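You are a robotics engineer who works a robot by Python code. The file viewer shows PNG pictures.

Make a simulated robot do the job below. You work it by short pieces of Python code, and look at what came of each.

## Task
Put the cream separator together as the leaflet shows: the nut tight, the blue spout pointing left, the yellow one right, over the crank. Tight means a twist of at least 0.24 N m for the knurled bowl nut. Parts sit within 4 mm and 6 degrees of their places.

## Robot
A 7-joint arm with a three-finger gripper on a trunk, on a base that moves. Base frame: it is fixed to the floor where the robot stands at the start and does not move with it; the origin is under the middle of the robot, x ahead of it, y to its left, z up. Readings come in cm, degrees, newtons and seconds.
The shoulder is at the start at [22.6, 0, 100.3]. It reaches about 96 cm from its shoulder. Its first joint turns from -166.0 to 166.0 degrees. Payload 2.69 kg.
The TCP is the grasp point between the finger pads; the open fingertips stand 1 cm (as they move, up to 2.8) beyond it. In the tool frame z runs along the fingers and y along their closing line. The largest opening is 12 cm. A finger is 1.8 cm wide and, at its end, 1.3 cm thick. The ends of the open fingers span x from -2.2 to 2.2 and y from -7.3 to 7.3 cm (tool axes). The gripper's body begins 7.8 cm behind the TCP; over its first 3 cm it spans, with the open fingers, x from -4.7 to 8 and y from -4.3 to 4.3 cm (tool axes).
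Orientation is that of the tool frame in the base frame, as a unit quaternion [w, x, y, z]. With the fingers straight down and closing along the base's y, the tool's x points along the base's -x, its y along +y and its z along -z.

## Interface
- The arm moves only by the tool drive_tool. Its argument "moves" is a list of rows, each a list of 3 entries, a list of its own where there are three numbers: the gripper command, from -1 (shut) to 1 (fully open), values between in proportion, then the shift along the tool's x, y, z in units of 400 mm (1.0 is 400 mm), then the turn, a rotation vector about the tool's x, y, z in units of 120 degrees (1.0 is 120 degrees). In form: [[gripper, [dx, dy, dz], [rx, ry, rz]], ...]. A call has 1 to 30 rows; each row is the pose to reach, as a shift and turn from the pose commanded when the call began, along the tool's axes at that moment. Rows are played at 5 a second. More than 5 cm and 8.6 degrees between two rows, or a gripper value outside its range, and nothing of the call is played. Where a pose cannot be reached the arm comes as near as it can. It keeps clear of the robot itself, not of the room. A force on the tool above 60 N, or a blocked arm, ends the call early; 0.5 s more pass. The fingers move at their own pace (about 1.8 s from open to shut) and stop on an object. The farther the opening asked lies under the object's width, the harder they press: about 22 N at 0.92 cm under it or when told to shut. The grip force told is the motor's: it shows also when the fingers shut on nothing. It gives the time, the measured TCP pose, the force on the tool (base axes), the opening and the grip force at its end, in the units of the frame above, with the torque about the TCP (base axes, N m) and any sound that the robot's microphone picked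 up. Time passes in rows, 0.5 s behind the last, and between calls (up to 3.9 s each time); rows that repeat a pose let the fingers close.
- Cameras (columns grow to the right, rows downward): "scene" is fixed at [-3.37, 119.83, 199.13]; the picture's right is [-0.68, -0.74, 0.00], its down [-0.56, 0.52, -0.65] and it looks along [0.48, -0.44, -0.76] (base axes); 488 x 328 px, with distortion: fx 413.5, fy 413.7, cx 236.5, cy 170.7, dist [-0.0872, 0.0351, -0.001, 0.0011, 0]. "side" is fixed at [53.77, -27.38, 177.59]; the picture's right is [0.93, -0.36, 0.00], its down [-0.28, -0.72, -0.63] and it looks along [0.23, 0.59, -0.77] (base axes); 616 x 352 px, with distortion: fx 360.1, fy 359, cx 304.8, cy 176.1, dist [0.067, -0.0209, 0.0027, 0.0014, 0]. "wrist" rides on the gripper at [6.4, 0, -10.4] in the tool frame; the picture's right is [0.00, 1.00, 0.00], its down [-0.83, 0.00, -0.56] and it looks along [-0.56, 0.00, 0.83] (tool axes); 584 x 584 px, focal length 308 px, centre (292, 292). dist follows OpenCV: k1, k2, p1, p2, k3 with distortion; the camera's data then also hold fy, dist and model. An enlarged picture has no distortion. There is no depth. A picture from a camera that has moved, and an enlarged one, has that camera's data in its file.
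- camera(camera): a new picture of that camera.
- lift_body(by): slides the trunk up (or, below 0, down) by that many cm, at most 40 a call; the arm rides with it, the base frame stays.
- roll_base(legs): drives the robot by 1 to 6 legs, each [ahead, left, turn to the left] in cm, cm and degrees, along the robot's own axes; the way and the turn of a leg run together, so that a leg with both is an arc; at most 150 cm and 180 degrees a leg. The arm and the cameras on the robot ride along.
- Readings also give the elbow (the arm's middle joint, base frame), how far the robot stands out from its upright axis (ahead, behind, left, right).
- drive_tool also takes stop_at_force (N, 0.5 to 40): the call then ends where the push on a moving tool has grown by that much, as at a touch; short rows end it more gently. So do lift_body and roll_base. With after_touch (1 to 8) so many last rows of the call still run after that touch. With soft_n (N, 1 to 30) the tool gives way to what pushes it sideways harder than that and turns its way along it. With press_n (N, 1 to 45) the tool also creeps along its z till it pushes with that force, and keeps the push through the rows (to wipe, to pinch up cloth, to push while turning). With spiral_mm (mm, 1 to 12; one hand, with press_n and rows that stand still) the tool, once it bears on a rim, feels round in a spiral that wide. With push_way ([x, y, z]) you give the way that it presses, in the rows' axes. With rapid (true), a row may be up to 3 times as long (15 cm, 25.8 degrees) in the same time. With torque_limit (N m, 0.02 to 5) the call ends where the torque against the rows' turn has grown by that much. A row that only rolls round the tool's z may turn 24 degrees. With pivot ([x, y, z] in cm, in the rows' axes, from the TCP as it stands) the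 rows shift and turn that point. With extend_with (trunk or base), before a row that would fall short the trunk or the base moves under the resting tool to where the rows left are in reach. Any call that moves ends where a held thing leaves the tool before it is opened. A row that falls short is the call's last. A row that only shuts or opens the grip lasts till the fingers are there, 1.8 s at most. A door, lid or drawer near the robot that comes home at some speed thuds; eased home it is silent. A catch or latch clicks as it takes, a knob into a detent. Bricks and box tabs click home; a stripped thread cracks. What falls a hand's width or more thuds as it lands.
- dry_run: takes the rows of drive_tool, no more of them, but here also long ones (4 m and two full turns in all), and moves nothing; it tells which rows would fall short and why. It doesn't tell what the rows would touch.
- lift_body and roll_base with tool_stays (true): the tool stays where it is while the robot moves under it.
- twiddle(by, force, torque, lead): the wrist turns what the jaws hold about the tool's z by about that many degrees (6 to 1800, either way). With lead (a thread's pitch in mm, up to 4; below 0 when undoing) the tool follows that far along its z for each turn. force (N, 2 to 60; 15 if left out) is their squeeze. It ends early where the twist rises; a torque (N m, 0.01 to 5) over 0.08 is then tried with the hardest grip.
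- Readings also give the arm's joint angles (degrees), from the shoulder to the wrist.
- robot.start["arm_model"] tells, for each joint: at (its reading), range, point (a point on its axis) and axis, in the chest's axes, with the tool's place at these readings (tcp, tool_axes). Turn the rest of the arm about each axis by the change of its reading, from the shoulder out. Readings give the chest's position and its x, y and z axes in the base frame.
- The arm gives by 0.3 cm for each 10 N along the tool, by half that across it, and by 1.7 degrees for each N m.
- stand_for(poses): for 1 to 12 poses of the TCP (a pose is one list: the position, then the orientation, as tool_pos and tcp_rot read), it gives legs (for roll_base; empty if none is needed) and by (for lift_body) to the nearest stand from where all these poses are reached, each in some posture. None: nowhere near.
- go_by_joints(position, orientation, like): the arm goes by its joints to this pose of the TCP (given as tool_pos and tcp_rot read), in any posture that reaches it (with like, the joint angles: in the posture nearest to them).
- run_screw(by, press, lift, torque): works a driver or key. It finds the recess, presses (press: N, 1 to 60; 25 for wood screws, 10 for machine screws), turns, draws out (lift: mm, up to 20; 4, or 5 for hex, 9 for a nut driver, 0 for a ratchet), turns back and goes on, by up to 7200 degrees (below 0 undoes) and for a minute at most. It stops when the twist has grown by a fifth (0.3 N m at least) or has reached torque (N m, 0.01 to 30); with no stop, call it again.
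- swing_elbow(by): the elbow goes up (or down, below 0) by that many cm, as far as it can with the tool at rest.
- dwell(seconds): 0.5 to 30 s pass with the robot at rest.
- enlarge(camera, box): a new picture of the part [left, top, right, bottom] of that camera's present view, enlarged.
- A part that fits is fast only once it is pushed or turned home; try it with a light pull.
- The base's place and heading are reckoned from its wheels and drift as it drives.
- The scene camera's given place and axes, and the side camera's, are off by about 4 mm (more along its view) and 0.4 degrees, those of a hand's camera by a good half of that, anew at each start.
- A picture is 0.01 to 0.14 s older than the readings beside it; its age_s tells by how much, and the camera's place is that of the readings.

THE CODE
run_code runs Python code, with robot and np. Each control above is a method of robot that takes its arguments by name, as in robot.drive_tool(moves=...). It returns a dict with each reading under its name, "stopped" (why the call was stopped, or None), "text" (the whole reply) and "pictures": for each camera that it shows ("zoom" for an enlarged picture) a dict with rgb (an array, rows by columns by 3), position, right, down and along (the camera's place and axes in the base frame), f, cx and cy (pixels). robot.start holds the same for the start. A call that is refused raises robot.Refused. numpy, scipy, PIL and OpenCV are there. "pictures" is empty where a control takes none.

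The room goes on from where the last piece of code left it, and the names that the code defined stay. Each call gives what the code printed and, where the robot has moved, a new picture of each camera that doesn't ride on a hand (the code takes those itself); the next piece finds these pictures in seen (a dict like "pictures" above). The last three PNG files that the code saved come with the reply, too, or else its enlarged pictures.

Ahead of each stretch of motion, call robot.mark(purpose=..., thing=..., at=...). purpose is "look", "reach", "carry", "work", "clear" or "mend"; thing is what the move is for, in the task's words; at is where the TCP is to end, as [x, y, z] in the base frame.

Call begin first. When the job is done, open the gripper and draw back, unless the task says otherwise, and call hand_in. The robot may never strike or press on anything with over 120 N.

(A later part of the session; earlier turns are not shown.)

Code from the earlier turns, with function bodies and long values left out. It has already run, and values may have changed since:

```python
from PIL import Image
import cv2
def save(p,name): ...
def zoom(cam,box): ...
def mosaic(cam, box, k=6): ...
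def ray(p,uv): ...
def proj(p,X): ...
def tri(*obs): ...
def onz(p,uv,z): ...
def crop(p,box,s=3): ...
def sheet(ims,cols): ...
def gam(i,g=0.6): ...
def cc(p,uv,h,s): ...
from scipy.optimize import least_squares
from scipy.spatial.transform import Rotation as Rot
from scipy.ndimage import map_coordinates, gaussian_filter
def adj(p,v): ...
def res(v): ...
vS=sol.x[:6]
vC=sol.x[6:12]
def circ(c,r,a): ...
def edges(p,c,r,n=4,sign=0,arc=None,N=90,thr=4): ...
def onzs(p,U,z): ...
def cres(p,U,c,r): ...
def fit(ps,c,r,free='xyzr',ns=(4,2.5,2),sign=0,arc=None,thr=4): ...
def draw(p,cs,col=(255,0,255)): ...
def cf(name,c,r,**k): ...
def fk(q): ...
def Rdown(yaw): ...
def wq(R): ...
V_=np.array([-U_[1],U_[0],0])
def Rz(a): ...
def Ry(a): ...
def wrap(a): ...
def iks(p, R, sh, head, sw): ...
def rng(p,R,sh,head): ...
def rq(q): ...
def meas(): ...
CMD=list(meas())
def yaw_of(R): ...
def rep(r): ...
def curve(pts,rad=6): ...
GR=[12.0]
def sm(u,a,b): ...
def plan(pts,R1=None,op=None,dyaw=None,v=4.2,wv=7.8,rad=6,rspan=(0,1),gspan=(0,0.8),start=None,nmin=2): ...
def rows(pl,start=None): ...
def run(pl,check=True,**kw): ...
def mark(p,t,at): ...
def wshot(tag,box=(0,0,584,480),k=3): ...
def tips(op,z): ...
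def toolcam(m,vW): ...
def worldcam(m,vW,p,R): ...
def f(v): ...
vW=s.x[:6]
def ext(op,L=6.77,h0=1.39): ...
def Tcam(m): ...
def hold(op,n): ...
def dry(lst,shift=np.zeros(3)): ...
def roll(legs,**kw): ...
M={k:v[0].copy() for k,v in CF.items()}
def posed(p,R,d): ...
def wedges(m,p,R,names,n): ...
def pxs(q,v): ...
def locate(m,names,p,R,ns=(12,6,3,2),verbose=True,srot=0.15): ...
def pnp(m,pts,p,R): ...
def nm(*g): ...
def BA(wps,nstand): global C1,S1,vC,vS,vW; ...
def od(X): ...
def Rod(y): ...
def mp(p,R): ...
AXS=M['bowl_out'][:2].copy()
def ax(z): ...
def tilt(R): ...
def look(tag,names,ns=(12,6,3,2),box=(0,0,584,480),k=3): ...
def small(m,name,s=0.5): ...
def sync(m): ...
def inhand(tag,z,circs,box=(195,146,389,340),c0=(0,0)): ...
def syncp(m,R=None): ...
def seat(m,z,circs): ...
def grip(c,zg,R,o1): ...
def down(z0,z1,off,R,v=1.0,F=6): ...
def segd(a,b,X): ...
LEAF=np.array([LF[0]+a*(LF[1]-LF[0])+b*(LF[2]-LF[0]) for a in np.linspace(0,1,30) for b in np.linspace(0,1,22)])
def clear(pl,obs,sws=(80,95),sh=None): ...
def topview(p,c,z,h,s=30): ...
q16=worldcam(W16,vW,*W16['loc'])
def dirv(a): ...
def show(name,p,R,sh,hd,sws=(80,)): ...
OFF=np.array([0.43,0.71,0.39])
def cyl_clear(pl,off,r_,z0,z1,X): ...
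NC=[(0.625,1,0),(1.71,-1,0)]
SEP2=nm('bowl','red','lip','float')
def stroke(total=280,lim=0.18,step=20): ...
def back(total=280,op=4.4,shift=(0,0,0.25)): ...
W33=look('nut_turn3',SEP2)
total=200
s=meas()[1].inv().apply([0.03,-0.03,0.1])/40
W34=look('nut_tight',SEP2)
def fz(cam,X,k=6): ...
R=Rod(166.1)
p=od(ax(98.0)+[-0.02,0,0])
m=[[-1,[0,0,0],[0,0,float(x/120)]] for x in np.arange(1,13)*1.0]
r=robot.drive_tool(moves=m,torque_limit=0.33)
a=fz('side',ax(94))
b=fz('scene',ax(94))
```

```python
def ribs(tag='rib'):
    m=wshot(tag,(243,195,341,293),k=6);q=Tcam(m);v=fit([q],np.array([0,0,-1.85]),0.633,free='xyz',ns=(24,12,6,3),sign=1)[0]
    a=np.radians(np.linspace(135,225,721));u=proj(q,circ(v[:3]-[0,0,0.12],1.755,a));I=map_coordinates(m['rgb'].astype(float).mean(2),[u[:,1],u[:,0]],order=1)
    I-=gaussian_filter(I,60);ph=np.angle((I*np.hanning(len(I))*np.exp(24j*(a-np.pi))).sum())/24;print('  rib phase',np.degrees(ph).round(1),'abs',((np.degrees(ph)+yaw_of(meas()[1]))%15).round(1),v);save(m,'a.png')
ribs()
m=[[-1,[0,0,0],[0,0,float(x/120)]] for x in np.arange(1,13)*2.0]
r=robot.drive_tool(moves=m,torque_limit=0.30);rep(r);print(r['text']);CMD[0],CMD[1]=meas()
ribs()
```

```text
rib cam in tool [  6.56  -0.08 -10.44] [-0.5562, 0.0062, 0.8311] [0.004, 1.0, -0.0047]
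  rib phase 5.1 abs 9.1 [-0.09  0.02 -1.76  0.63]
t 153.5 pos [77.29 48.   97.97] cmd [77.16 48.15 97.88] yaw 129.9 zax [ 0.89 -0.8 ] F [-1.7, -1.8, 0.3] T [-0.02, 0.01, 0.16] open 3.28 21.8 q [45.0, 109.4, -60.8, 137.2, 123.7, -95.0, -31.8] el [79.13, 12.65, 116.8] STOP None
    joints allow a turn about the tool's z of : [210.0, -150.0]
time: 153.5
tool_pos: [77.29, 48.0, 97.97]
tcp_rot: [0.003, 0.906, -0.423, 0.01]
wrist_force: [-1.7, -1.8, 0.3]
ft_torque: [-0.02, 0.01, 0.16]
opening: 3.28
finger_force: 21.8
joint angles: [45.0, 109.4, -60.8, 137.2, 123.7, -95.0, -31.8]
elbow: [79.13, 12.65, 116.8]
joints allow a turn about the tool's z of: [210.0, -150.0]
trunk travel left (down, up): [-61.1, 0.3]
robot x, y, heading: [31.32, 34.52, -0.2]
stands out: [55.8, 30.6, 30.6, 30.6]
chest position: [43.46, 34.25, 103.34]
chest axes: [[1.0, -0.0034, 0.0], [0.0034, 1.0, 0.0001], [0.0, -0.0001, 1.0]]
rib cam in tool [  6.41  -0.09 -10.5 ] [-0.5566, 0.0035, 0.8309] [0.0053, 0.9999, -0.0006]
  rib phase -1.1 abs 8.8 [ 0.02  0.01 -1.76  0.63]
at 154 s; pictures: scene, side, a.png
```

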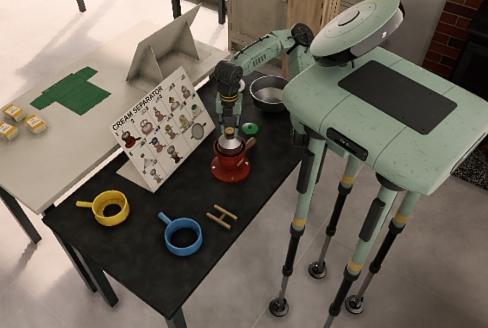

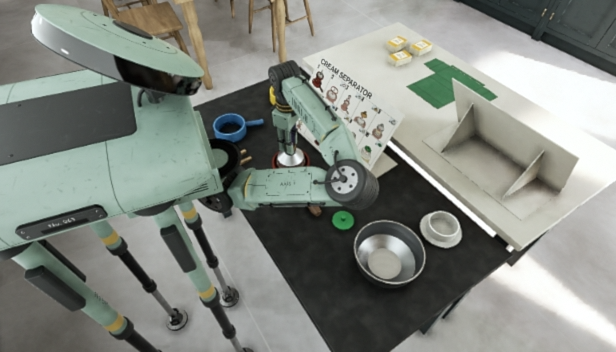

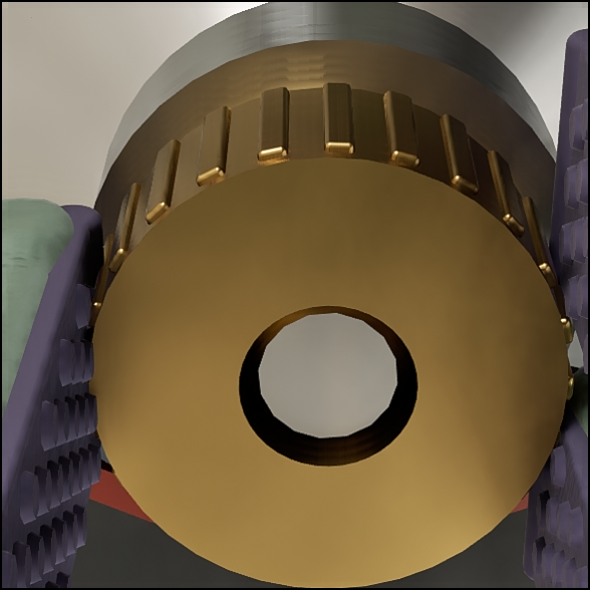

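```python
r=robot.dwell(seconds=0.5);rep(r);print(r['text'])
r2=robot.camera(camera='wrist');print(r2['text'],list(r2.keys()))
W35=look('nut_chk',SEP2);q=worldcam(W35,vW,*W35['loc'])
for m_ in(W33,W34,W35):
    q=worldcam(m_,vW,*m_['loc']);print(m_['tag'],fit([q],ax(96.1),0.633,free='zr',ns=(6,3),sign=1)[0].round(3).tolist(),fit([q],ax(90.93),4.25,free='xyz',ns=(6,3),sign=0,arc=(-100,100))[0])
a=fz('side',ax(94));b2=fz('scene',ax(94))
for bb in(b,b2):print(fit([bb],ax(96.1),0.633,free='zr',ns=(4,3),sign=1)[0].round(3).tolist())
```

```text
t 154.0 pos [77.29 47.99 97.96] cmd [77.29 48.   97.97] yaw 129.8 zax [ 0.89 -0.8 ] F [-3.0, -2.1, -0.6] T [-0.03, 0.02, 0.16] open 3.28 21.2 q [45.0, 109.4, -60.8, 137.2, 123.7, -94.9, -31.7] el [79.13, 12.65, 116.8] STOP None
    mean force : [-2.35, -2.37, 0.17]
time: 154.0
tool_pos: [77.29, 47.99, 97.96]
tcp_rot: [0.003, 0.906, -0.424, 0.01]
wrist_force: [-3.0, -2.1, -0.6]
mean force: [-2.35, -2.37, 0.17]
ft_torque: [-0.03, 0.02, 0.16]
opening: 3.28
finger_force: 21.2
joint angles: [45.0, 109.4, -60.8, 137.2, 123.7, -94.9, -31.7]
elbow: [79.13, 12.65, 116.8]
trunk travel left (down, up): [-61.1, 0.3]
robot x, y, heading: [31.32, 34.53, -0.2]
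stands out: [55.8, 30.6, 30.6, 30.6]
chest position: [43.46, 34.25, 103.34]
chest axes: [[1.0, -0.0034, 0.0], [0.0034, 1.0, 0.0001], [0.0, -0.0001, 1.0]]
taken ['stopped', 'text', 'taken', 'pictures']
nut_chk cam in tool [  6.4   -0.09 -10.51] [-0.5564, 0.0034, 0.8309] [0.0046, 1.0, -0.0009]
nut_chk loc [77.78 48.78 97.98] drot [-0.03  0.01  0.  ] med 0.21 {'bowl_out': 40, 'red_in': 59, 'red_out': 48, 'lip_in': 35}
  loc-cmd [0.06 0.07 0.01] yaw 130.23 tilt [ 0.89 -0.82]
nut_turn3 [77.762, 48.814, 96.236, 0.635] [77.76 48.74 90.95  4.25]
nut_tight [77.762, 48.814, 96.1, 0.633] [77.76 48.73 90.94  4.25]
nut_chk [77.762, 48.814, 96.111, 0.634] [77.76 48.73 90.92  4.25]
[77.762, 48.814, 96.09, 0.637]
[77.762, 48.814, 96.092, 0.636]
at 154 s; pictures: scene, side, 720_zoom.png, 721_zoom.png, 722_zoom.png
```

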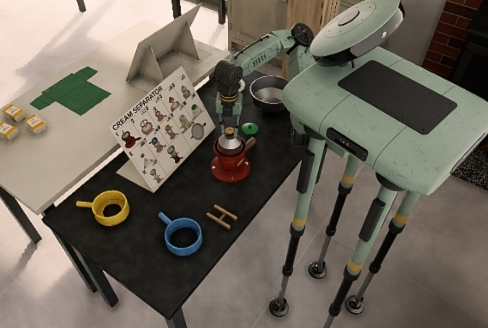

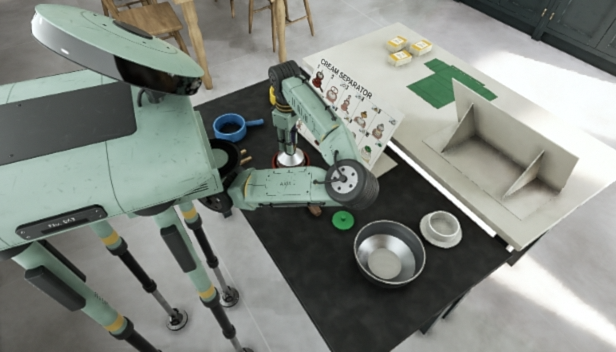

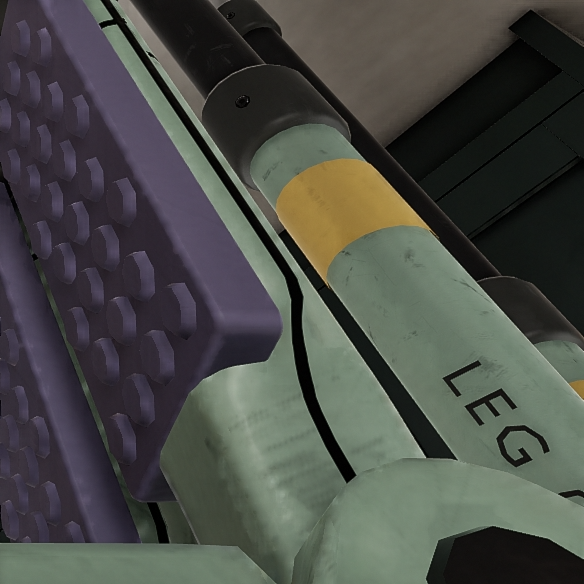

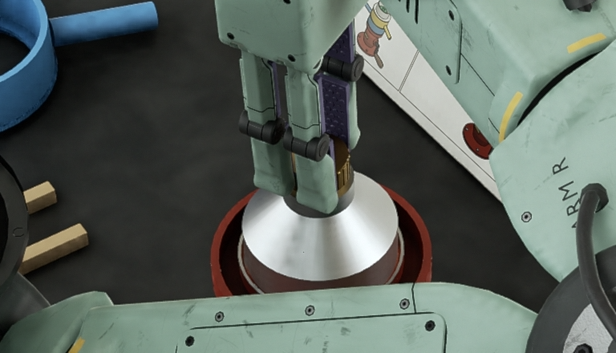

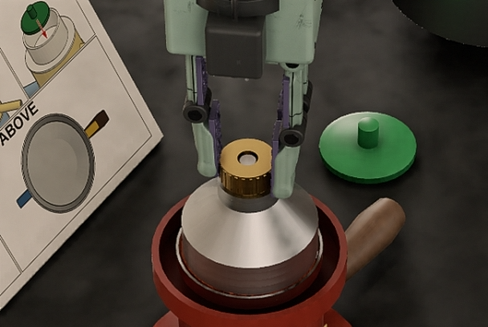

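```python
m=[[-1,[0,0,0],[0,0,float(x/120)]] for x in np.arange(1,17)*2.0]
r=robot.drive_tool(moves=m,torque_limit=0.12);rep(r);print(r['text']);CMD[0],CMD[1]=meas()
ribs()
```

```text
t 155.0 pos [77.28 47.98 97.98] cmd [77.29 48.   97.97] yaw 127.9 zax [ 0.77 -0.51] F [-0.6, 0.1, 0.6] T [-0.04, 0.05, -0.06] open 3.28 21.4 q [45.8, 110.1, -60.7, 137.1, 124.2, -94.1, -30.4] el [79.08, 12.39, 117.11] STOP stopped in row 3: the torque grew by the amount asked; the commanded pose is now the measured one
    joints allow a turn about the tool's z of : [210.0, -150.0]
    stopped in row 3 : the torque grew by the amount asked; the commanded pose is now the measured one
time: 155.0
tool_pos: [77.28, 47.98, 97.98]
tcp_rot: [0.001, 0.899, -0.439, 0.008]
wrist_force: [-0.6, 0.1, 0.6]
ft_torque: [-0.04, 0.05, -0.06]
opening: 3.28
finger_force: 21.4
joint angles: [45.8, 110.1, -60.7, 137.1, 124.2, -94.1, -30.4]
elbow: [79.08, 12.39, 117.11]
joints allow a turn about the tool's z of: [210.0, -150.0]
trunk travel left (down, up): [-61.1, 0.2]
robot x, y, heading: [31.33, 34.53, -0.2]
stands out: [55.4, 30.6, 30.6, 30.6]
chest position: [43.49, 34.18, 103.21]
chest axes: [[1.0, -0.0033, 0.0001], [0.0033, 1.0, 0.0], [-0.0001, 0.0, 1.0]]
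stopped in row 3: the torque grew by the amount asked; the commanded pose is now the measured one
rib cam in tool [  6.36  -0.07 -10.55] [-0.5562, 0.0032, 0.8311] [0.0053, 1.0, -0.0003]
  rib phase 1.0 abs 8.9 [ 0.03 -0.01 -1.79  0.63]
at 155 s; pictures: scene, side, a.png
```

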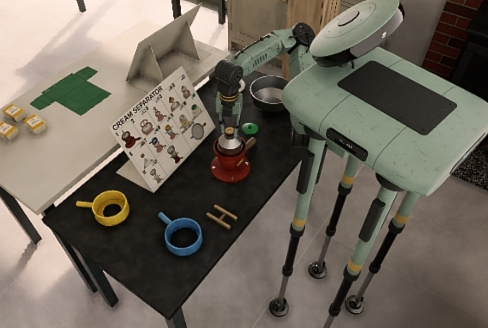

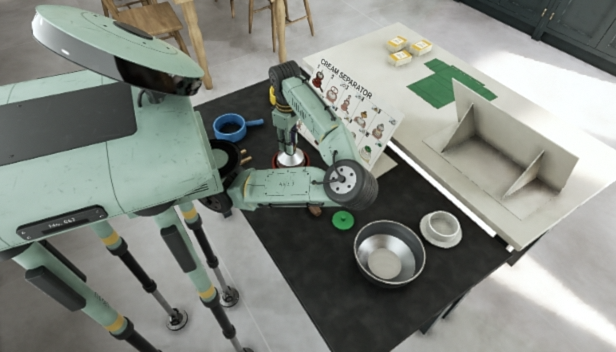

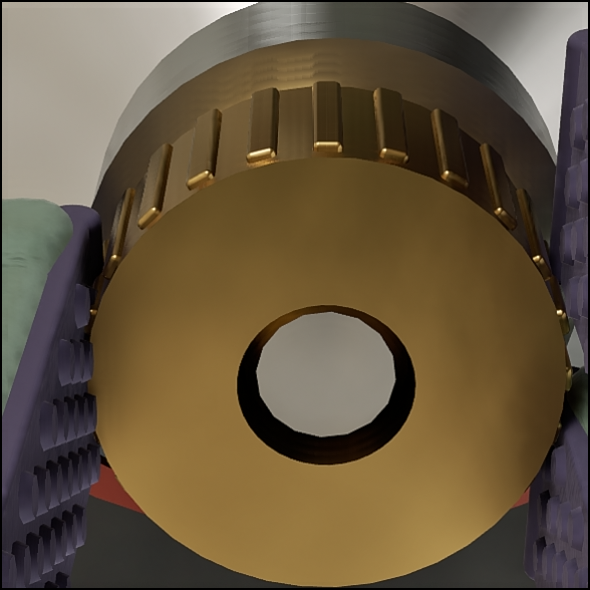

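```python
W36=look('nut_done',SEP2);sync(W36)
mark('clear','knurled bowl nut',od(ax(103)))
r=run(hold(4.8,2))
cb=M['blue_out'][:3].copy();aB=180.45;g=cb+5.89*dirv(aB);g[2]=82.35
mark('reach','blue spout',od(g))
pl=plan([od(ax(106)),od([g[0],g[1],101]),od([g[0],g[1],86])],Rod(aB-90),op=2.6,rad=[5,11],rspan=(0.05,0.85),gspan=(0.25,0.8));clear(pl+[(2,od(g),Rod(aB-90))],ax(96.1)[None],sws=(75,85,95));r=run(pl)
W37=look('blue_hover',nm('blue','yel','red'));small(W37,'a.png')
```

```text
nut_done cam in tool [  6.36  -0.07 -10.55] [-0.5562, 0.0032, 0.8311] [0.0053, 1.0, -0.0003]
nut_done loc [77.78 48.76 98.  ] drot [-0.02  0.03 -0.  ] med 0.2 {'bowl_out': 41, 'red_in': 56, 'red_out': 48, 'lip_in': 38}
  loc-cmd [0.06 0.07 0.02] yaw 128.34 tilt [ 0.74 -0.52]
t 155.7 pos [77.29 47.97 97.98] cmd [77.34 48.05 98.  ] yaw 127.9 zax [ 0.77 -0.51] F [0.2, 0.3, -0.1] T [-0.01, 0.01, -0.01] open 4.79 0.0 q [45.8, 110.1, -60.7, 137.1, 124.2, -94.1, -30.4] el [79.08, 12.39, 117.11] STOP None
    mean force : [0.0, -0.19, 0.28]
    joints allow a turn about the tool's z of : [210.0, -150.0]
 sw 75 axis dist: arm-sep 13.7 arm-leaf 28.2 hand-leaf 27.2 end q [-32. 104. -96. 107. 102. -80.  47.] [ 81.  56. 112.]
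 sw 85 axis dist: arm-sep 10.3 arm-leaf 25.2 hand-leaf 27.2 end q [-31.  96. -90. 107.  96. -88.  48.] [ 82.  56. 107.]
 sw 95 axis dist: arm-sep 7.0 arm-leaf 22.8 hand-leaf 27.2 end q [-32.  88. -84. 107.  90. -96.  49.] [ 82.  56. 102.]
t 159.5 pos [57.44 82.3  86.  ] cmd [57.68 82.19 86.  ] yaw 90.2 zax [-0.08  0.08] F [-0.3, -0.5, -0.3] T [-0.01, -0.02, -0.02] open 2.6 0.0 q [-31.5, 104.5, -91.7, 106.8, 103.3, -84.2, 47.1] el [81.55, 55.28, 112.16] STOP None
    joints allow a turn about the tool's z of : [130.0, -220.0]
blue_hover cam in tool [  6.47  -0.07 -10.38] [-0.5571, 0.0021, 0.8304] [0.0055, 1.0, 0.0011]
blue_hover loc [57.67 82.82 86.  ] drot [ 0.02 -0.06 -0.  ] med 0.24 {'blue_out': 72, 'blue_in': 78}
  loc-cmd [-0.22  0.05 -0.  ] yaw 90.55 tilt [-0.02  0.1 ]
at 160 s; pictures: scene, side, a.png
```

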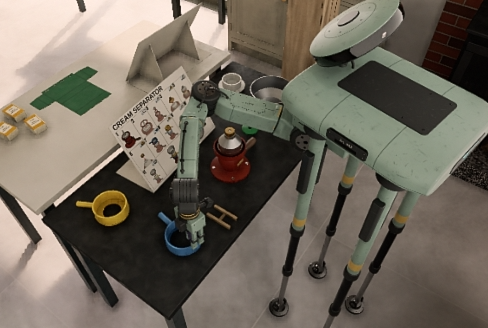

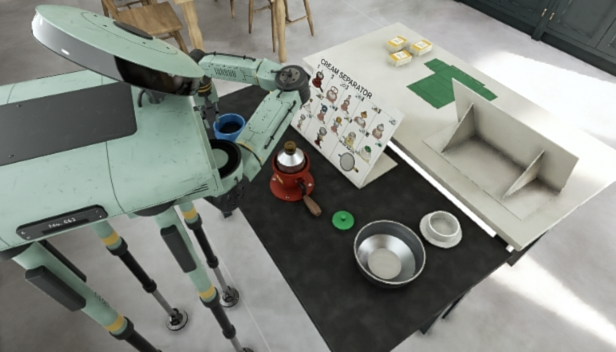

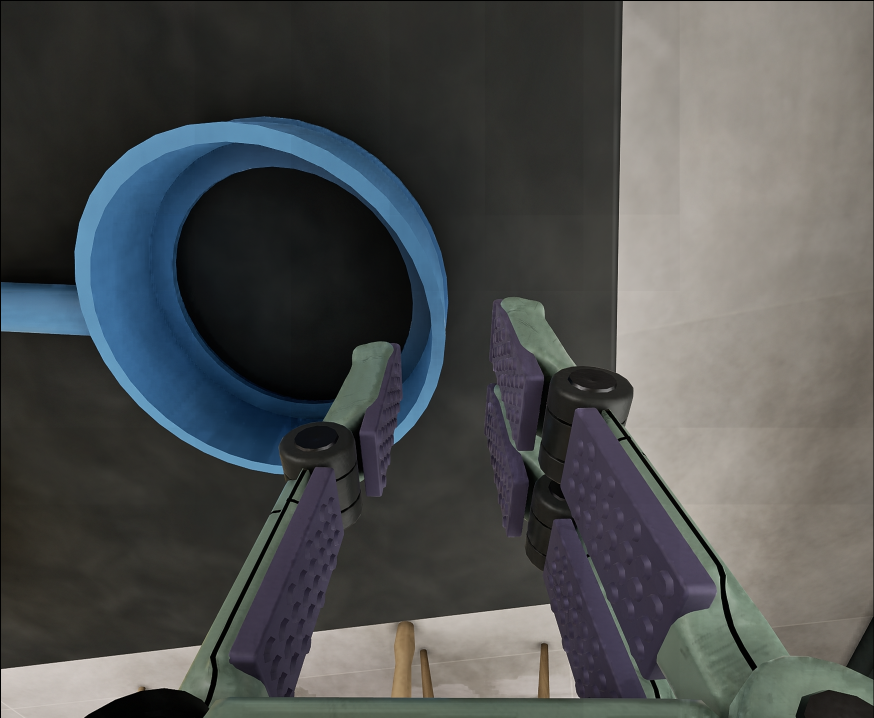

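```python
q37=worldcam(W37,vW,*W37['loc'])
print(fit([q37],np.r_[cb[:2],76.65],4.82,free='zr',ns=(6,4,3),arc=(90,270),sign=1)[:2],fit([q37,q16],np.r_[cb[:2],76.95],4.82,free='zr',ns=(4,3),arc=(110,250),sign=1,thr=1)[:2],fit([q37,q16],np.r_[cb[:2],76.95],5.7,free='zr',ns=(6,3),arc=(110,250),sign=0,thr=0.5)[:2])
save({'rgb':gam(crop(q16,(0,350,520,1300),1.5)['rgb'],0.7)},'b.png')
syncp(W37)
r=grip(g,82.33,Rod(aB-90),0)
W38=look('blue_grip',nm('blue'));small(W38,'a.png')
```

```text
(array([63.78, 82.81, 76.64,  4.84]), 0.005677582012264537) (array([63.78, 82.81, 76.97,  4.82]), 0.006042118125868079) (array([63.78, 82.81, 76.97,  5.67]), 0.008540381036814537)
t 162.0 pos [57.65 82.12 82.26] cmd [57.68 82.19 82.33] yaw 90.3 zax [-0.08  0.08] F [-0.1, 1.7, -0.2] T [-0.04, -0.03, 0.06] open 0.44 20.3 q [-31.4, 101.4, -94.6, 107.7, 99.5, -82.2, 47.5] el [82.03, 55.4, 110.0] STOP None
    mean force : [-0.16, 0.34, 0.15]
    joints allow a turn about the tool's z of : [130.0, -220.0]
blue_grip cam in tool [  6.45  -0.23 -10.6 ] [-0.5561, 0.0025, 0.8311] [0.0044, 1.0, -0.0001]
blue_grip loc [57.92 82.76 82.41] drot [-0.01 -0.09 -0.  ] med 0.28 {'blue_out': 57, 'blue_in': 71}
  loc-cmd [ 0.03 -0.01  0.08] yaw 90.71 tilt [0.01 0.07]
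at 162 s; pictures: scene, side, b.png, a.png
```

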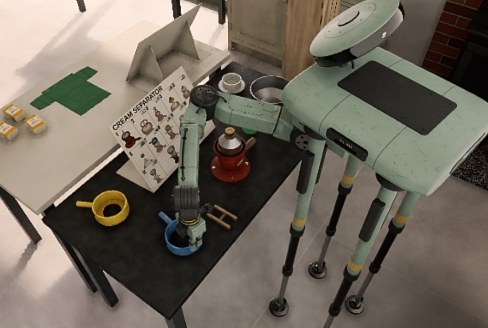

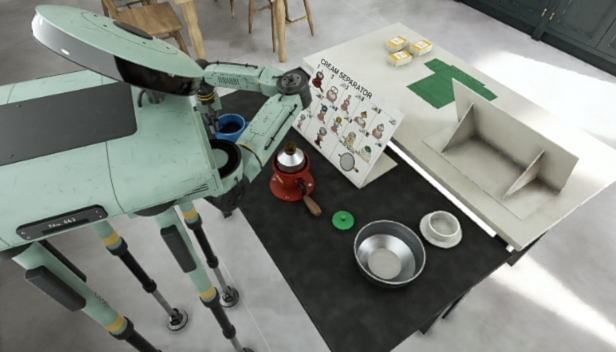

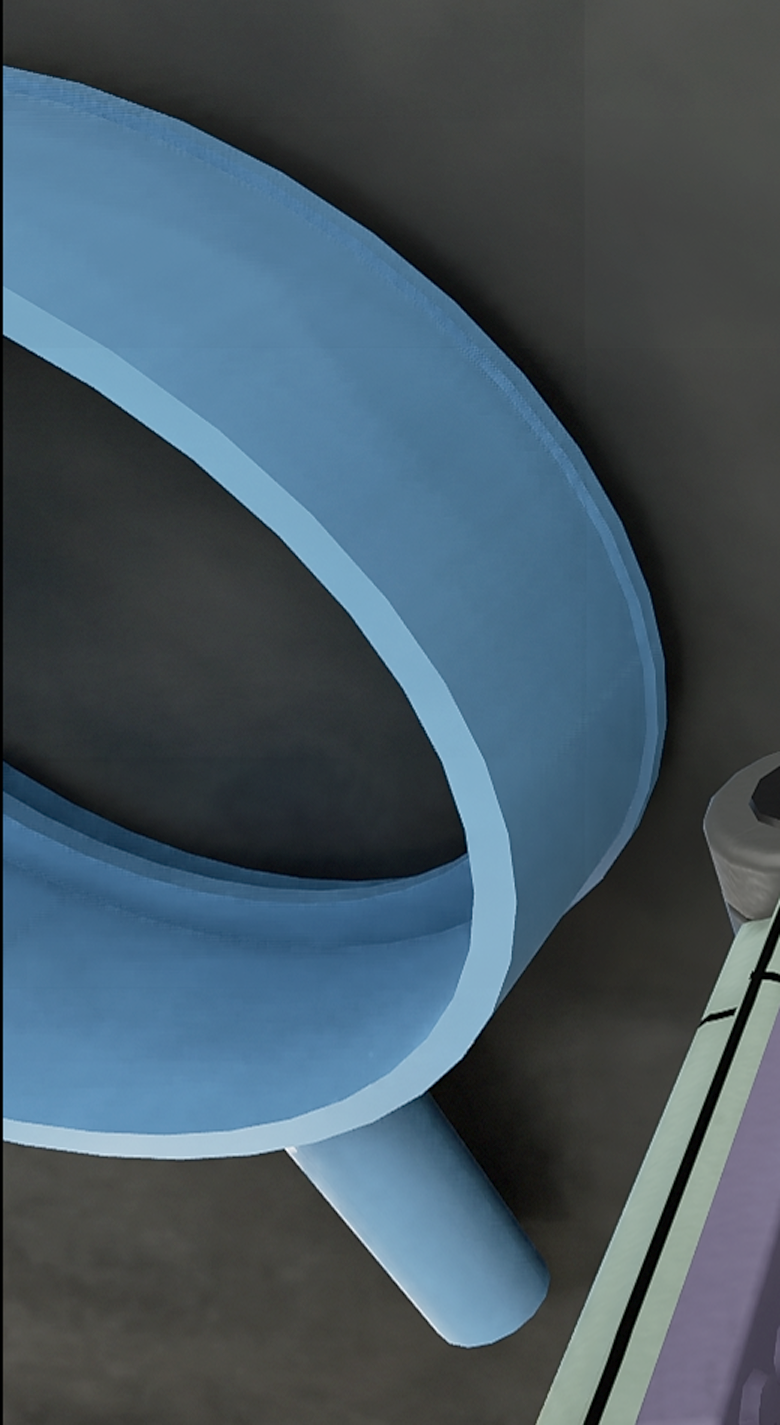

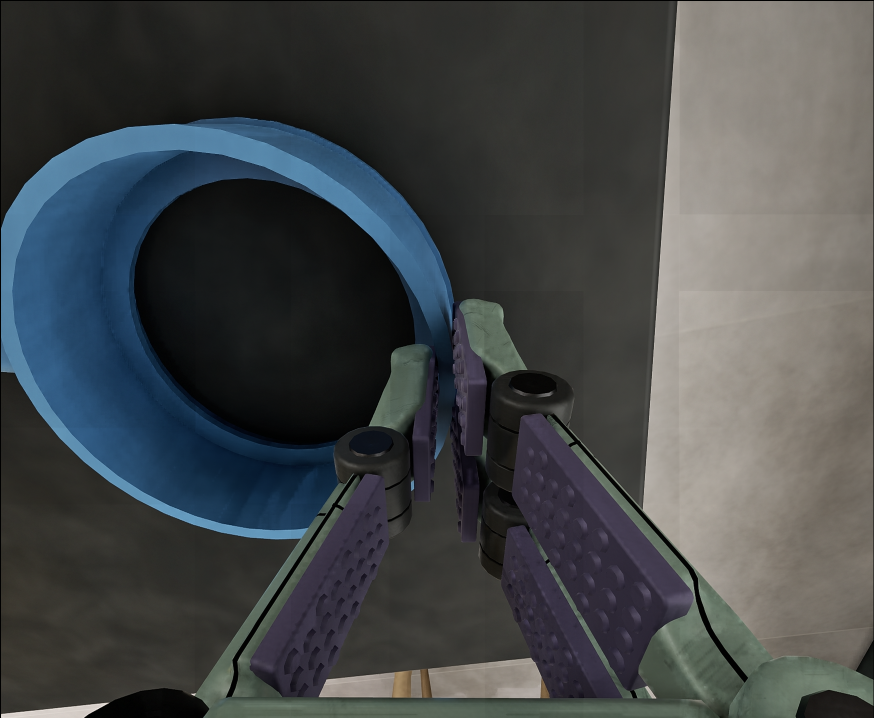

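```python
def planp(pts,R1,piv,**k):
    # piv: point in the tool frame that follows the path
    st=(CMD[0]+CMD[1].apply(piv),CMD[1]);k.setdefault('v',3.9)
    return [(o,p-R.apply(piv),R) for o,p,R in plan(pts,R1,start=st,**k)]
def part_in_tool(m,names,c,ref,ns=(14,8,4,3,2)):
    mm=dict(m);p,R=locate(mm,names,*ref,ns=ns,srot=3.0,verbose=False)
    ct=R.inv().apply(c-p);nt=R.inv().apply([0,0,1.]);print('  part centre in tool',ct,'axis',np.round(nt[:2]*57.3,2),{k:len(E) for k,E in mm['E'].items()});return ct,nt
M['blue_hole']=np.r_[cb[:2],76.64,4.84]
BN=['blue_out','blue_in']
ct,nt=part_in_tool(W38,BN,cb,W38['loc'])
mark('carry','blue spout',od(ax(94.1)+5.86*dirv(-77.7)))
pl=planp([od([cb[0],cb[1],101]),od(ax(106)),od(ax(96.8))],Rod(192.3),ct,rad=[11,3.5],rspan=(0.1,0.85));clear(pl,ax(96.1)[None]);r=run(pl)
W39=look('blue_over',nm('bowl','red','lip','float'));small(W39,'a.png')
ct,nt=part_in_tool(W39,BN,cb,W38['loc']);p,R=W39['loc'];print('part',p+R.apply(ct),R.apply(nt)*57.3)
a=fz('side',ax(94));b=fz('scene',ax(94)+3*V_,5)
Image.fromarray(cv2.resize(sheet([a['rgb'],b['rgb']],2),None,fx=1.5,fy=1.5,interpolation=cv2.INTER_CUBIC)).save('b.png')
```

```text
part centre in tool [ 0.02 -5.86  1.76] axis [-0.07 -0.02] {'blue_out': 58, 'blue_in': 71}
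 sw 80 axis dist: arm-sep 12.3 arm-leaf 26.8 hand-leaf 27.5 end q [  60.  110.  -58.  138.  127.  -94. -106.] [ 73.   7. 117.]
 sw 95 axis dist: arm-sep 7.3 arm-leaf 23.0 hand-leaf 27.5 end q [  52.   98.  -55.  138.  123. -106.  -98.] [ 78.   8. 110.]
t 166.6 pos [78.74 42.36 98.53] cmd [78.51 42.37 98.56] yaw -168.2 zax [0.09 0.24] F [0.2, 0.5, -0.1] T [-0.07, -0.01, 0.02] open 0.44 19.9 q [54.9, 102.7, -57.0, 137.9, 123.5, -101.1, -101.9] el [75.73, 7.43, 113.34] STOP None
    joints allow a turn about the tool's z of : [80.0, -80.0]
blue_over cam in tool [  6.47   0.13 -10.41] [-0.557, 0.0044, 0.8306] [0.0045, 0.9999, -0.0023]
blue_over loc [79.31 43.06 98.53] drot [-0.2  -0.03 -0.01] med 0.22 {'float_top': 90, 'bowl_out': 24, 'red_in': 22, 'red_out': 29, 'lip_in': 25}
  loc-cmd [ 0.33 -0.03 -0.03] yaw -167.79 tilt [0.12 0.04]
  part centre in tool [ 0.03 -5.88  1.97] axis [ 0.01 -2.15] {'blue_out': 64, 'blue_in': 71}
part [78.1  48.81 96.56] [-0.56  2.07 57.26]
at 167 s; pictures: scene, side, a.png, b.png
```

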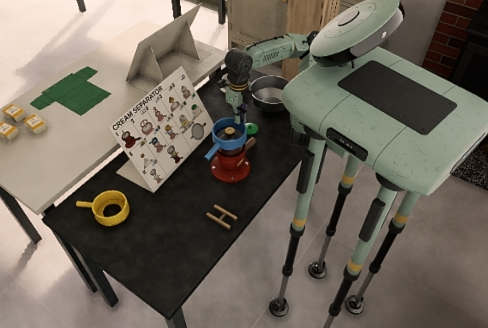

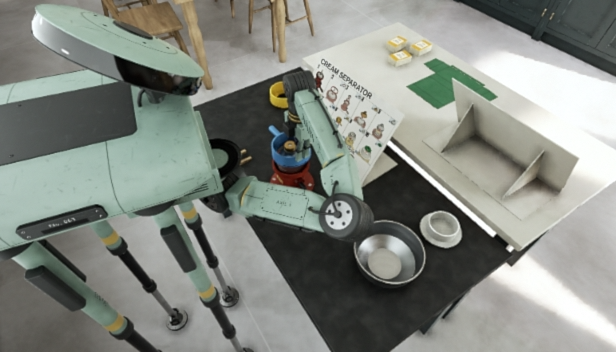

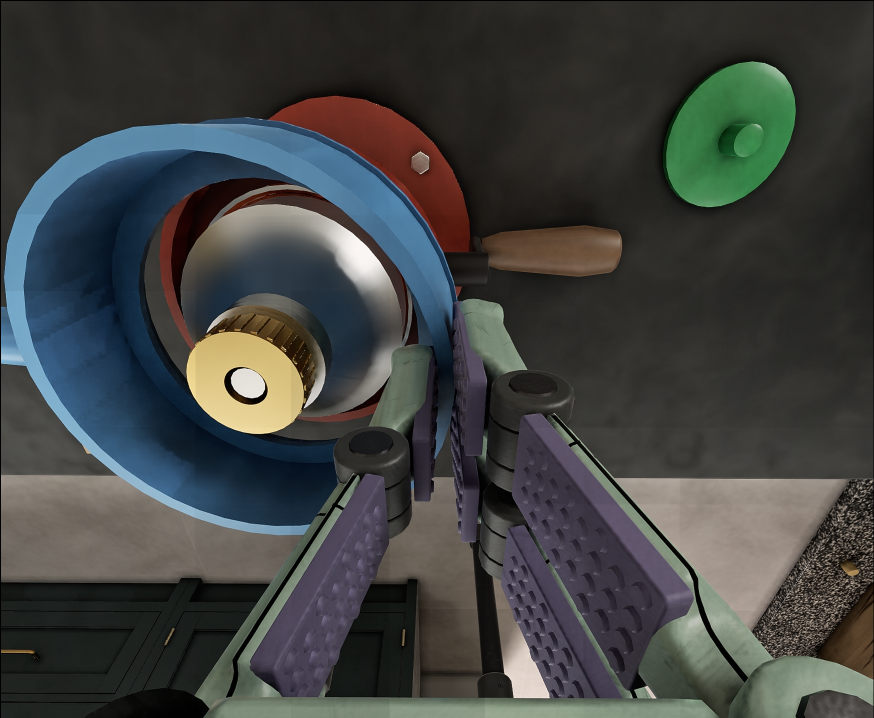

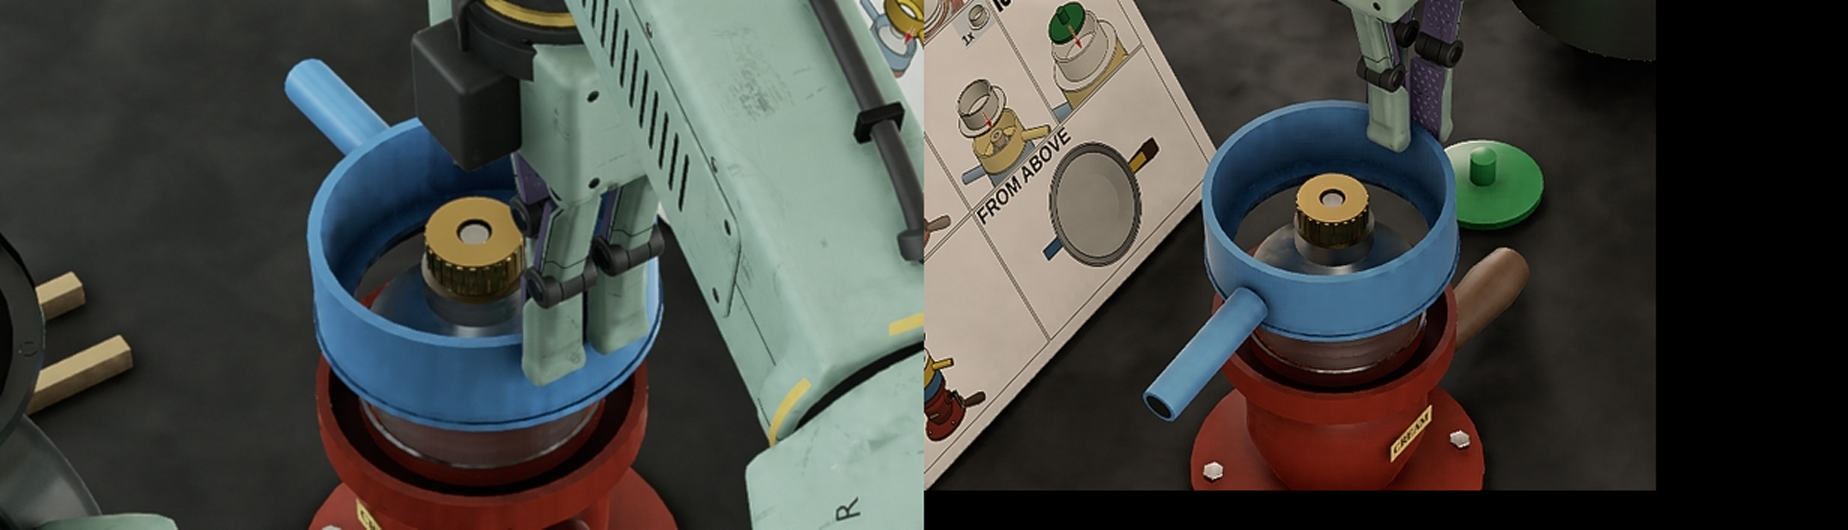

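```python
def xcam(p,c,t):
    Rm=Rot.from_rotvec(np.radians([-t[1],t[0],0])).inv();q=dict(p);q['position']=Rm.apply(np.array(p['position'])-c)
    for k in('right','down','along'):q[k]=Rm.apply(p[k])
    return q
def fit5(ps,c,circs,t=(0,0),ns=(5,3,2)):
    v=np.r_[c,t].astype(float)
    for n in ns:
        E=[(p,r_,dz,edges(xcam(p,v[:3],v[3:]),np.array([0,0,dz]),r_,n,sg)) for p in ps for r_,sg,dz in circs]
        s=least_squares(lambda v:np.concatenate([cres(xcam(p,v[:3],v[3:]),U,np.array([0,0,dz]),r_) for p,r_,dz,U in E]),v,loss='cauchy',f_scale=0.03);v=s.x
    print('  fit5',v,'off',v[:2]-AXS,np.median(np.abs(s.fun)).round(3),[len(e[3]) for e in E]);return v
BCc=[(6.14,-1,0),(5.68,1,0)]
v=fit5([a,b],p+R.apply(ct),BCc,t=(-0.56,2.07))
X,e=tri((a,(302/1.5,76/1.5)),(b,(235/1.5,405/1.5)));d=X-v[:3];print(X,e,np.degrees(np.arctan2(d[1],d[0])))
```

```text
fit5 [78.05 48.78 96.48 -0.58  2.4 ] off [ 0.29 -0.03] 0.008 [42, 47, 70, 83]
[75.33 61.94 92.93] [0.001911236751586169, 0.00191123675159033] 101.66970899640347
at 167 s; pictures: none, as the robot has not moved
```

```python
def place_plan(m,c,t,dyaw,z1,z2,v=0.8):
    p,R=m['loc'];sync(m);piv=R.inv().apply(np.array(c)-p)
    Rn=Rot.from_euler('z',dyaw-OFF[2],degrees=True)*Rot.from_rotvec(np.radians([-t[1],t[0],0])).inv()*R
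    return planp([od(ax(z1)),od(ax(z2))],Rn,piv,v=v,rad=0.3,rspan=(0,(c[2]-z1)/(c[2]-z2))),Rn,piv
pl,Rn,piv=place_plan(W39,[78.07,48.80,96.52],(-0.57,2.25),0.6,95.0,92.25)
r=run(pl,stop_at_force=5);CMD[1]=Rn
a=fz('side',ax(91));b=fz('scene',ax(91)+3*V_,5)
def both(a,b,name='b.png'):Image.fromarray(cv2.resize(sheet([a['rgb'],b['rgb']],2)[:,:1104],None,fx=1.5,fy=1.5,interpolation=cv2.INTER_CUBIC)).save(name)
both(a,b)
p,R=mp(*meas());v=fit5([a,b],p+R.apply(piv),BCc)
```

```text
t 168.9 pos [78.53 42.26 94.19] cmd [78.61 42.29 94.02] yaw -167.7 zax [-0.47  2.25] F [0.7, -0.3, 1.2] T [-0.04, -0.03, 0.0] open 0.44 20.3 q [56.6, 97.7, -62.6, 142.6, 117.3, -97.6, -102.1] el [75.67, 6.3, 110.01] STOP None
    joints allow a turn about the tool's z of : [110.0, -70.0]
  fit5 [77.73 48.83 92.36  0.03 -0.23] off [-0.03  0.02] 0.009 [44, 56, 73, 84]
at 169 s; pictures: scene, side, b.png
```

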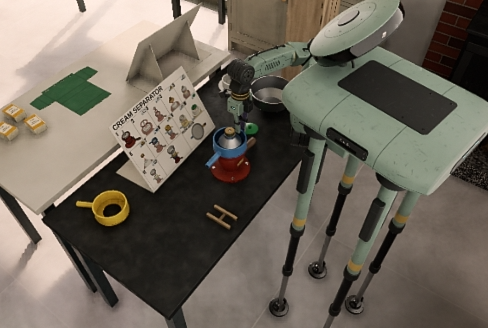

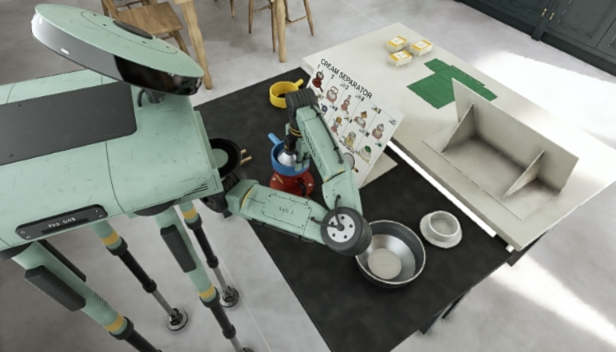

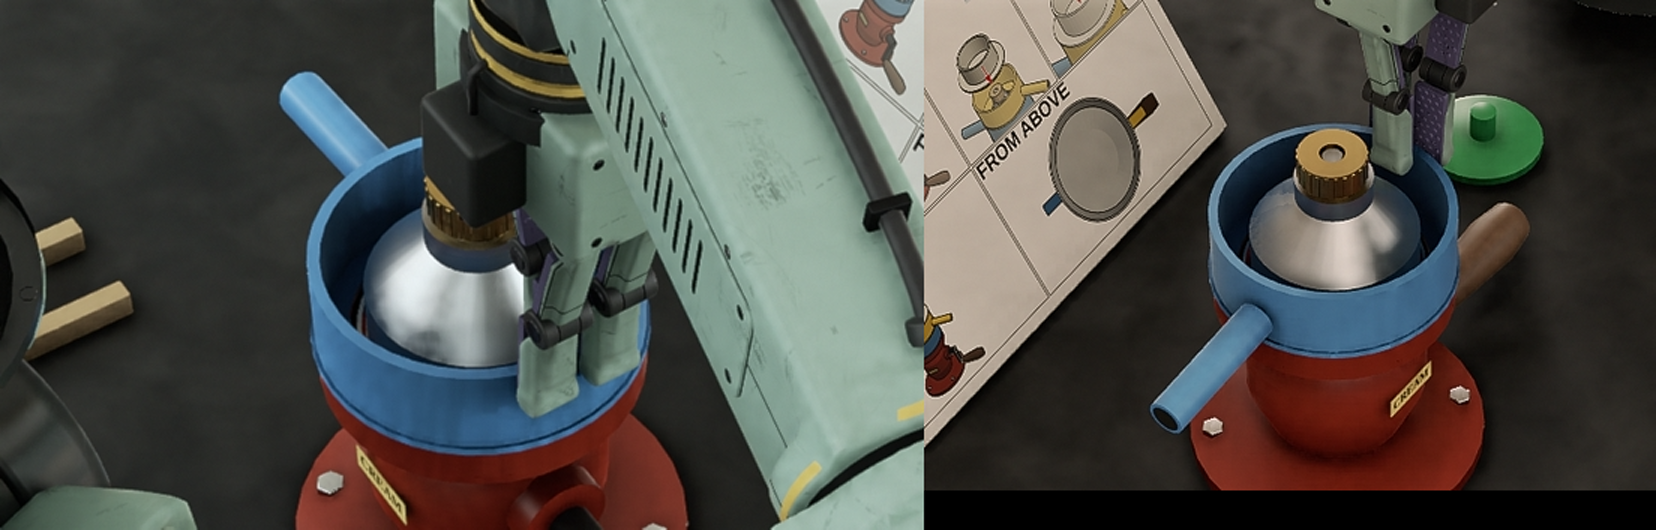

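```python
X,e=tri((a,(297/1.5,88/1.5)),(b,(243/1.5,417/1.5)));d=X-v[:3];print(X,e,np.degrees(np.arctan2(d[1],d[0])))
p0=CMD[0].copy()
mark('clear','blue spout',p0+[0,0,8])
r=run([(1.35,p0+[0,0,0.1],Rn),(1.35,p0+[0,0,0.1],Rn)])
cy=M['yel_out'][:3].copy();aY=215.9;g=cy+5.87*dirv(aY);g[2]=81.3
mark('reach','yellow spout',od(g))
pl=plan([p0+[0,0,12],od([g[0],g[1],101]),od([g[0],g[1],86.3])],Rod(aY-90),op=2.6,rad=[6,11],rspan=(0.08,0.85),gspan=(0.15,0.7));clear(pl+[(2,od(g),Rod(aY-90))],ax(96.1)[None],sws=(75,85,95));r=run(pl)
W40=look('yel_hover',nm('yel'));small(W40,'a.png')
a=fz('side',ax(91));b=fz('scene',ax(94),4);both(a,b);v=fit5([a,b],ax(92.35),BCc)
```

```text
[74.87 62.09 89.44] [0.02944002990064912, 0.02944002990062635] 102.17190068429225
t 169.7 pos [78.53 42.27 94.19] cmd [78.61 42.29 94.12] yaw -167.7 zax [-0.47  2.25] F [-0.3, 0.3, -0.5] T [-0.02, -0.01, 0.0] open 1.27 0.1 q [56.6, 97.6, -62.6, 142.6, 117.3, -97.7, -102.1] el [75.67, 6.3, 110.01] STOP None
    joints allow a turn about the tool's z of : [110.0, -70.0]
 sw 75 axis dist: arm-sep 11.2 arm-leaf 16.3 hand-leaf 12.2 end q [ -30.   99. -102.   63.  104.  -83.  -35.] [ 83.  55. 108.]
 sw 85 axis dist: arm-sep 9.1 arm-leaf 16.0 hand-leaf 12.2 end q [-29.  94. -94.  63.  95. -88. -34.] [ 83.  55. 106.]
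 sw 95 axis dist: arm-sep 7.0 arm-leaf 15.7 hand-leaf 12.2 end q [-29.  88. -85.  63.  86. -94. -34.] [ 83.  55. 103.]
t 174.2 pos [85.54 90.69 86.25] cmd [85.9  90.68 86.3 ] yaw 125.7 zax [-0.21 -0.15] F [0.3, 0.1, 0.0] T [0.0, -0.03, 0.0] open 2.55 0.0 q [-29.8, 100.1, -96.0, 61.7, 102.0, -89.6, -35.0] el [82.89, 54.83, 109.45] STOP None
    joints allow a turn about the tool's z of : [210.0, -130.0]
yel_hover cam in tool [  6.59  -0.04 -10.51] [-0.5577, 0.001, 0.8301] [0.0041, 1.0001, 0.0016]
yel_hover loc [85.71 91.55 86.37] drot [ 0.06  0.03 -0.  ] med 0.23 {'yel_out': 75, 'yel_in': 73}
  loc-cmd [-0.33  0.1   0.07] yaw 126.13 tilt [-0.24 -0.09]
  fit5 [77.74 48.83 92.34 -0.1  -0.02] off [-0.02  0.02] 0.016 [54, 72, 76, 86]
at 174 s; pictures: scene, side, a.png, b.png
```

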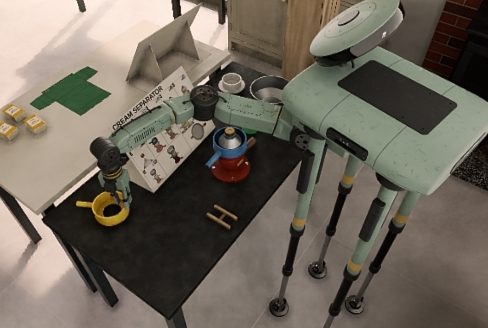

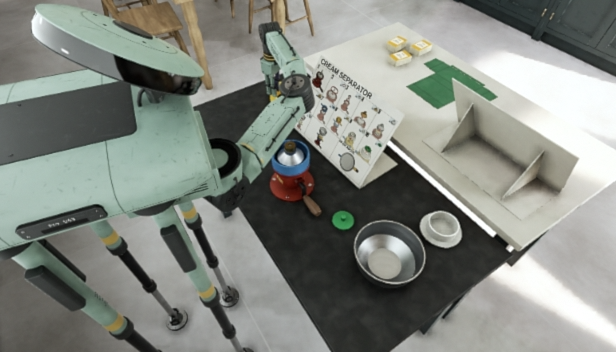

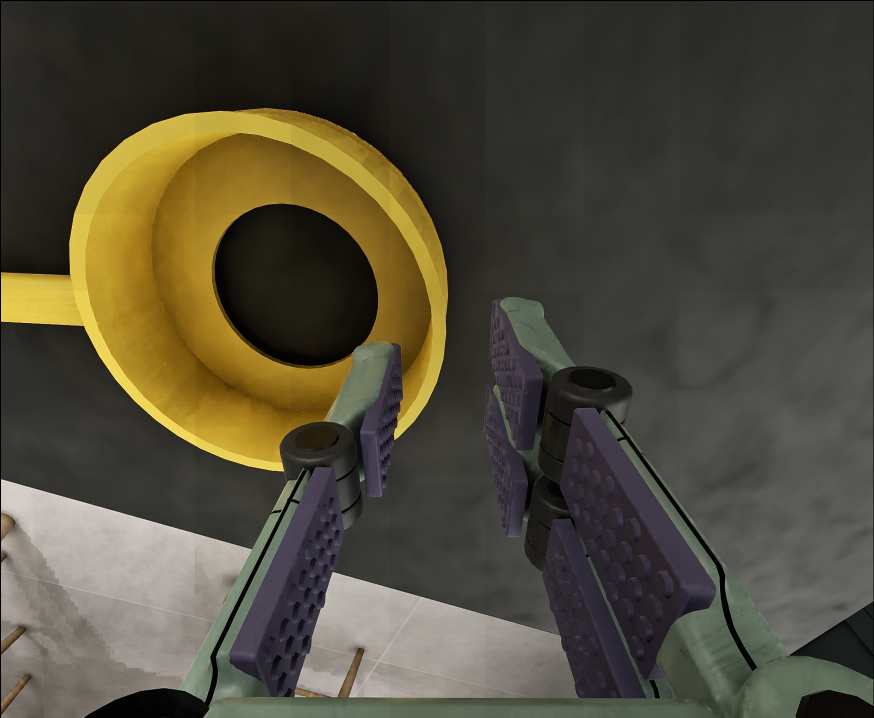

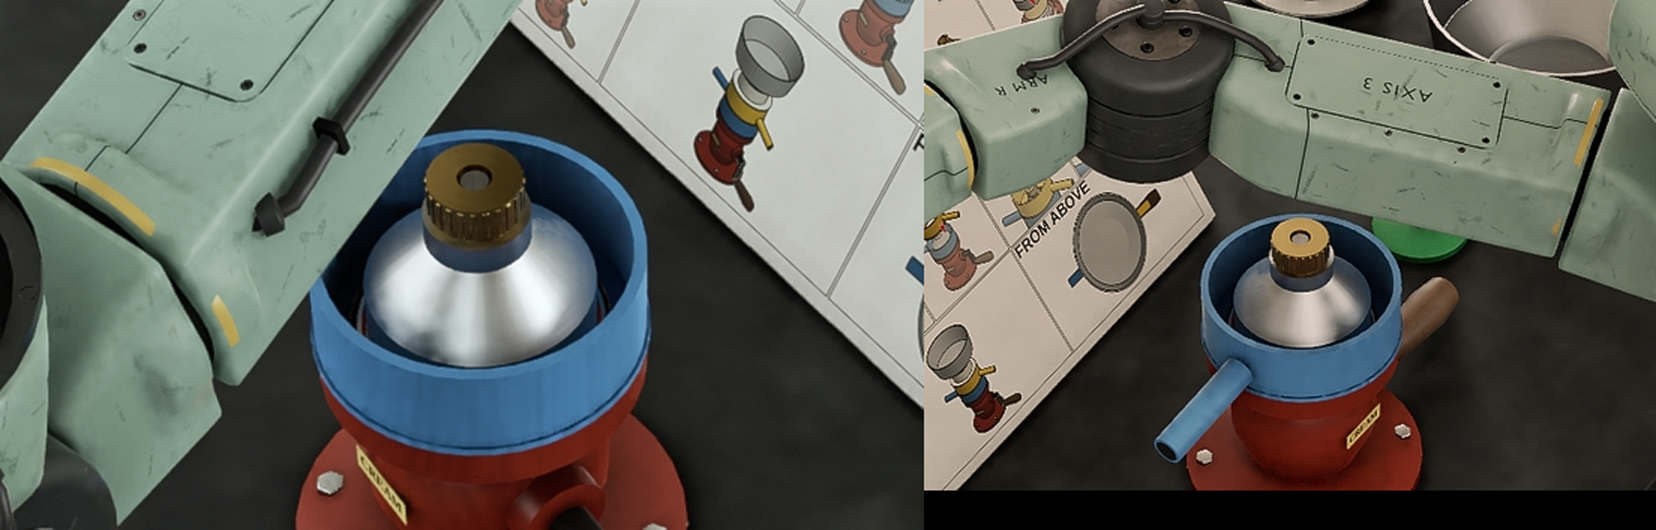

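```python
M['bset_out']=np.array([77.74,48.83,92.34,6.14]);M['bset_in']=np.array([77.74,48.83,92.34,5.69])
syncp(W40)
pl=plan([od(g)],Rod(aY-90),v=2);pe=pl[-1][1];R=Rod(aY-90)
r=run(pl+[(2.6,pe,R),(0,pe,R),(0,pe,R)])
YN=['yel_out','yel_in']
W41=look('yel_grip',YN);small(W41,'a.png')
ct,nt=part_in_tool(W41,YN,cy,W41['loc'])
assert 0.3<r['opening']<0.7
def pts_clear(pl,ptsT,X):
    b=99
    for i in range(len(pl)-1):
        A=[mp(p+R.apply(x),R)[0] for o,p,R in pl[i:i+2] for x in ptsT];n=len(ptsT)
        for j in range(n):b=min(b,segd(A[j],A[n+j]+1e-6,X))
    return round(b,1)
pl=planp([od([cy[0]-0.5,cy[1],91]),od([80,86,104]),od(ax(106.5)),od(ax(99.6))],Rod(12.3),ct,rad=[6,8,3.5],rspan=(0.15,0.88))
d1=pts_clear(pl,[np.array([0,-20,5.]),np.array([0,-15,5.]),np.array([9,0,-10.])],LEAF);d2=pts_clear(pl,[np.array([0,-5.9,5.])],LEAF)-6.3;print(d1,d2,len(pl));clear(pl,ax(96.1)[None],sws=(80,))
assert d1>4.5 and d2>3
mark('carry','yellow spout',od(ax(97)+5.86*dirv(102.3)))
r=run(pl)
W42=look('yel_over',nm('bset','float','cov','tank'));small(W42,'a.png')
ct,nt=part_in_tool(W42,YN,cy,W41['loc']);p,R=mp(*meas());print('part',p+R.apply(ct),R.apply(nt)*57.3)
a=fz('side',ax(95)-3*V_,5);b=fz('scene',ax(96),5);both(a,b)
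v=fit5([a,b],p+R.apply(ct),BCc,t=R.apply(nt)[:2]*57.3)
```

```text
t 177.0 pos [85.89 90.62 81.24] cmd [85.9  90.68 81.3 ] yaw 125.9 zax [-0.21 -0.15] F [-0.2, 0.3, 1.0] T [-0.02, -0.01, 0.03] open 0.45 20.6 q [-29.3, 96.2, -98.0, 62.6, 99.5, -85.8, -34.8] el [83.07, 54.84, 106.81] STOP None
    mean force : [0.11, 0.11, -0.21]
    joints allow a turn about the tool's z of : [210.0, -130.0]
yel_grip cam in tool [  6.56  -0.03 -10.47] [-0.5582, 0.0005, 0.8297] [0.0025, 1.0, 0.0011]
yel_grip loc [86.09 91.41 81.32] drot [0.07 0.06 0.  ] med 0.31 {'yel_out': 58, 'yel_in': 55}
  loc-cmd [ 0.05 -0.03  0.02] yaw 126.29 tilt [-0.26 -0.08]
  part centre in tool [-0.01 -5.86  0.22] axis [-0.09  0.26] {'yel_out': 58, 'yel_in': 55}
4.7 7.500000000000001 22
 sw 80 axis dist: arm-sep 10.4 arm-leaf 16.5 hand-leaf 12.2 end q [ 33. 111. -61. 132. 125. -95.  94.] [ 83.  19. 118.]
t 182.0 pos [76.33 53.77 99.73] cmd [76.1  53.83 99.82] yaw 12.1 zax [-0.35  0.08] F [0.4, -0.7, -0.6] T [0.09, -0.01, -0.01] open 0.45 20.3 q [32.0, 108.9, -61.0, 131.3, 123.7, -97.3, 94.3] el [83.25, 19.03, 116.49] STOP None
    joints allow a turn about the tool's z of : [80.0, -270.0]
yel_over cam in tool [  6.41  -0.18 -10.49] [-0.5568, 0.0022, 0.8306] [0.005, 1.0, 0.0007]
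yel_over loc [76.74 54.41 99.45] drot [0.01 0.01 0.  ] med 0.02 {}
  loc-cmd [ 0.24 -0.13 -0.36] yaw 12.45 tilt [-0.36  0.08]
  part centre in tool [ 0.01 -5.91  0.35] axis [-0.17 -1.12] {'yel_out': 34, 'yel_in': 56}
part [77.99 48.7  99.36] [ 0.76 -1.13 57.28]
  fit5 [77.95 48.72 99.43  0.79 -1.16] off [ 0.19 -0.09] 0.012 [52, 84, 43, 59]
at 182 s; pictures: scene, side, a.png, b.png
```

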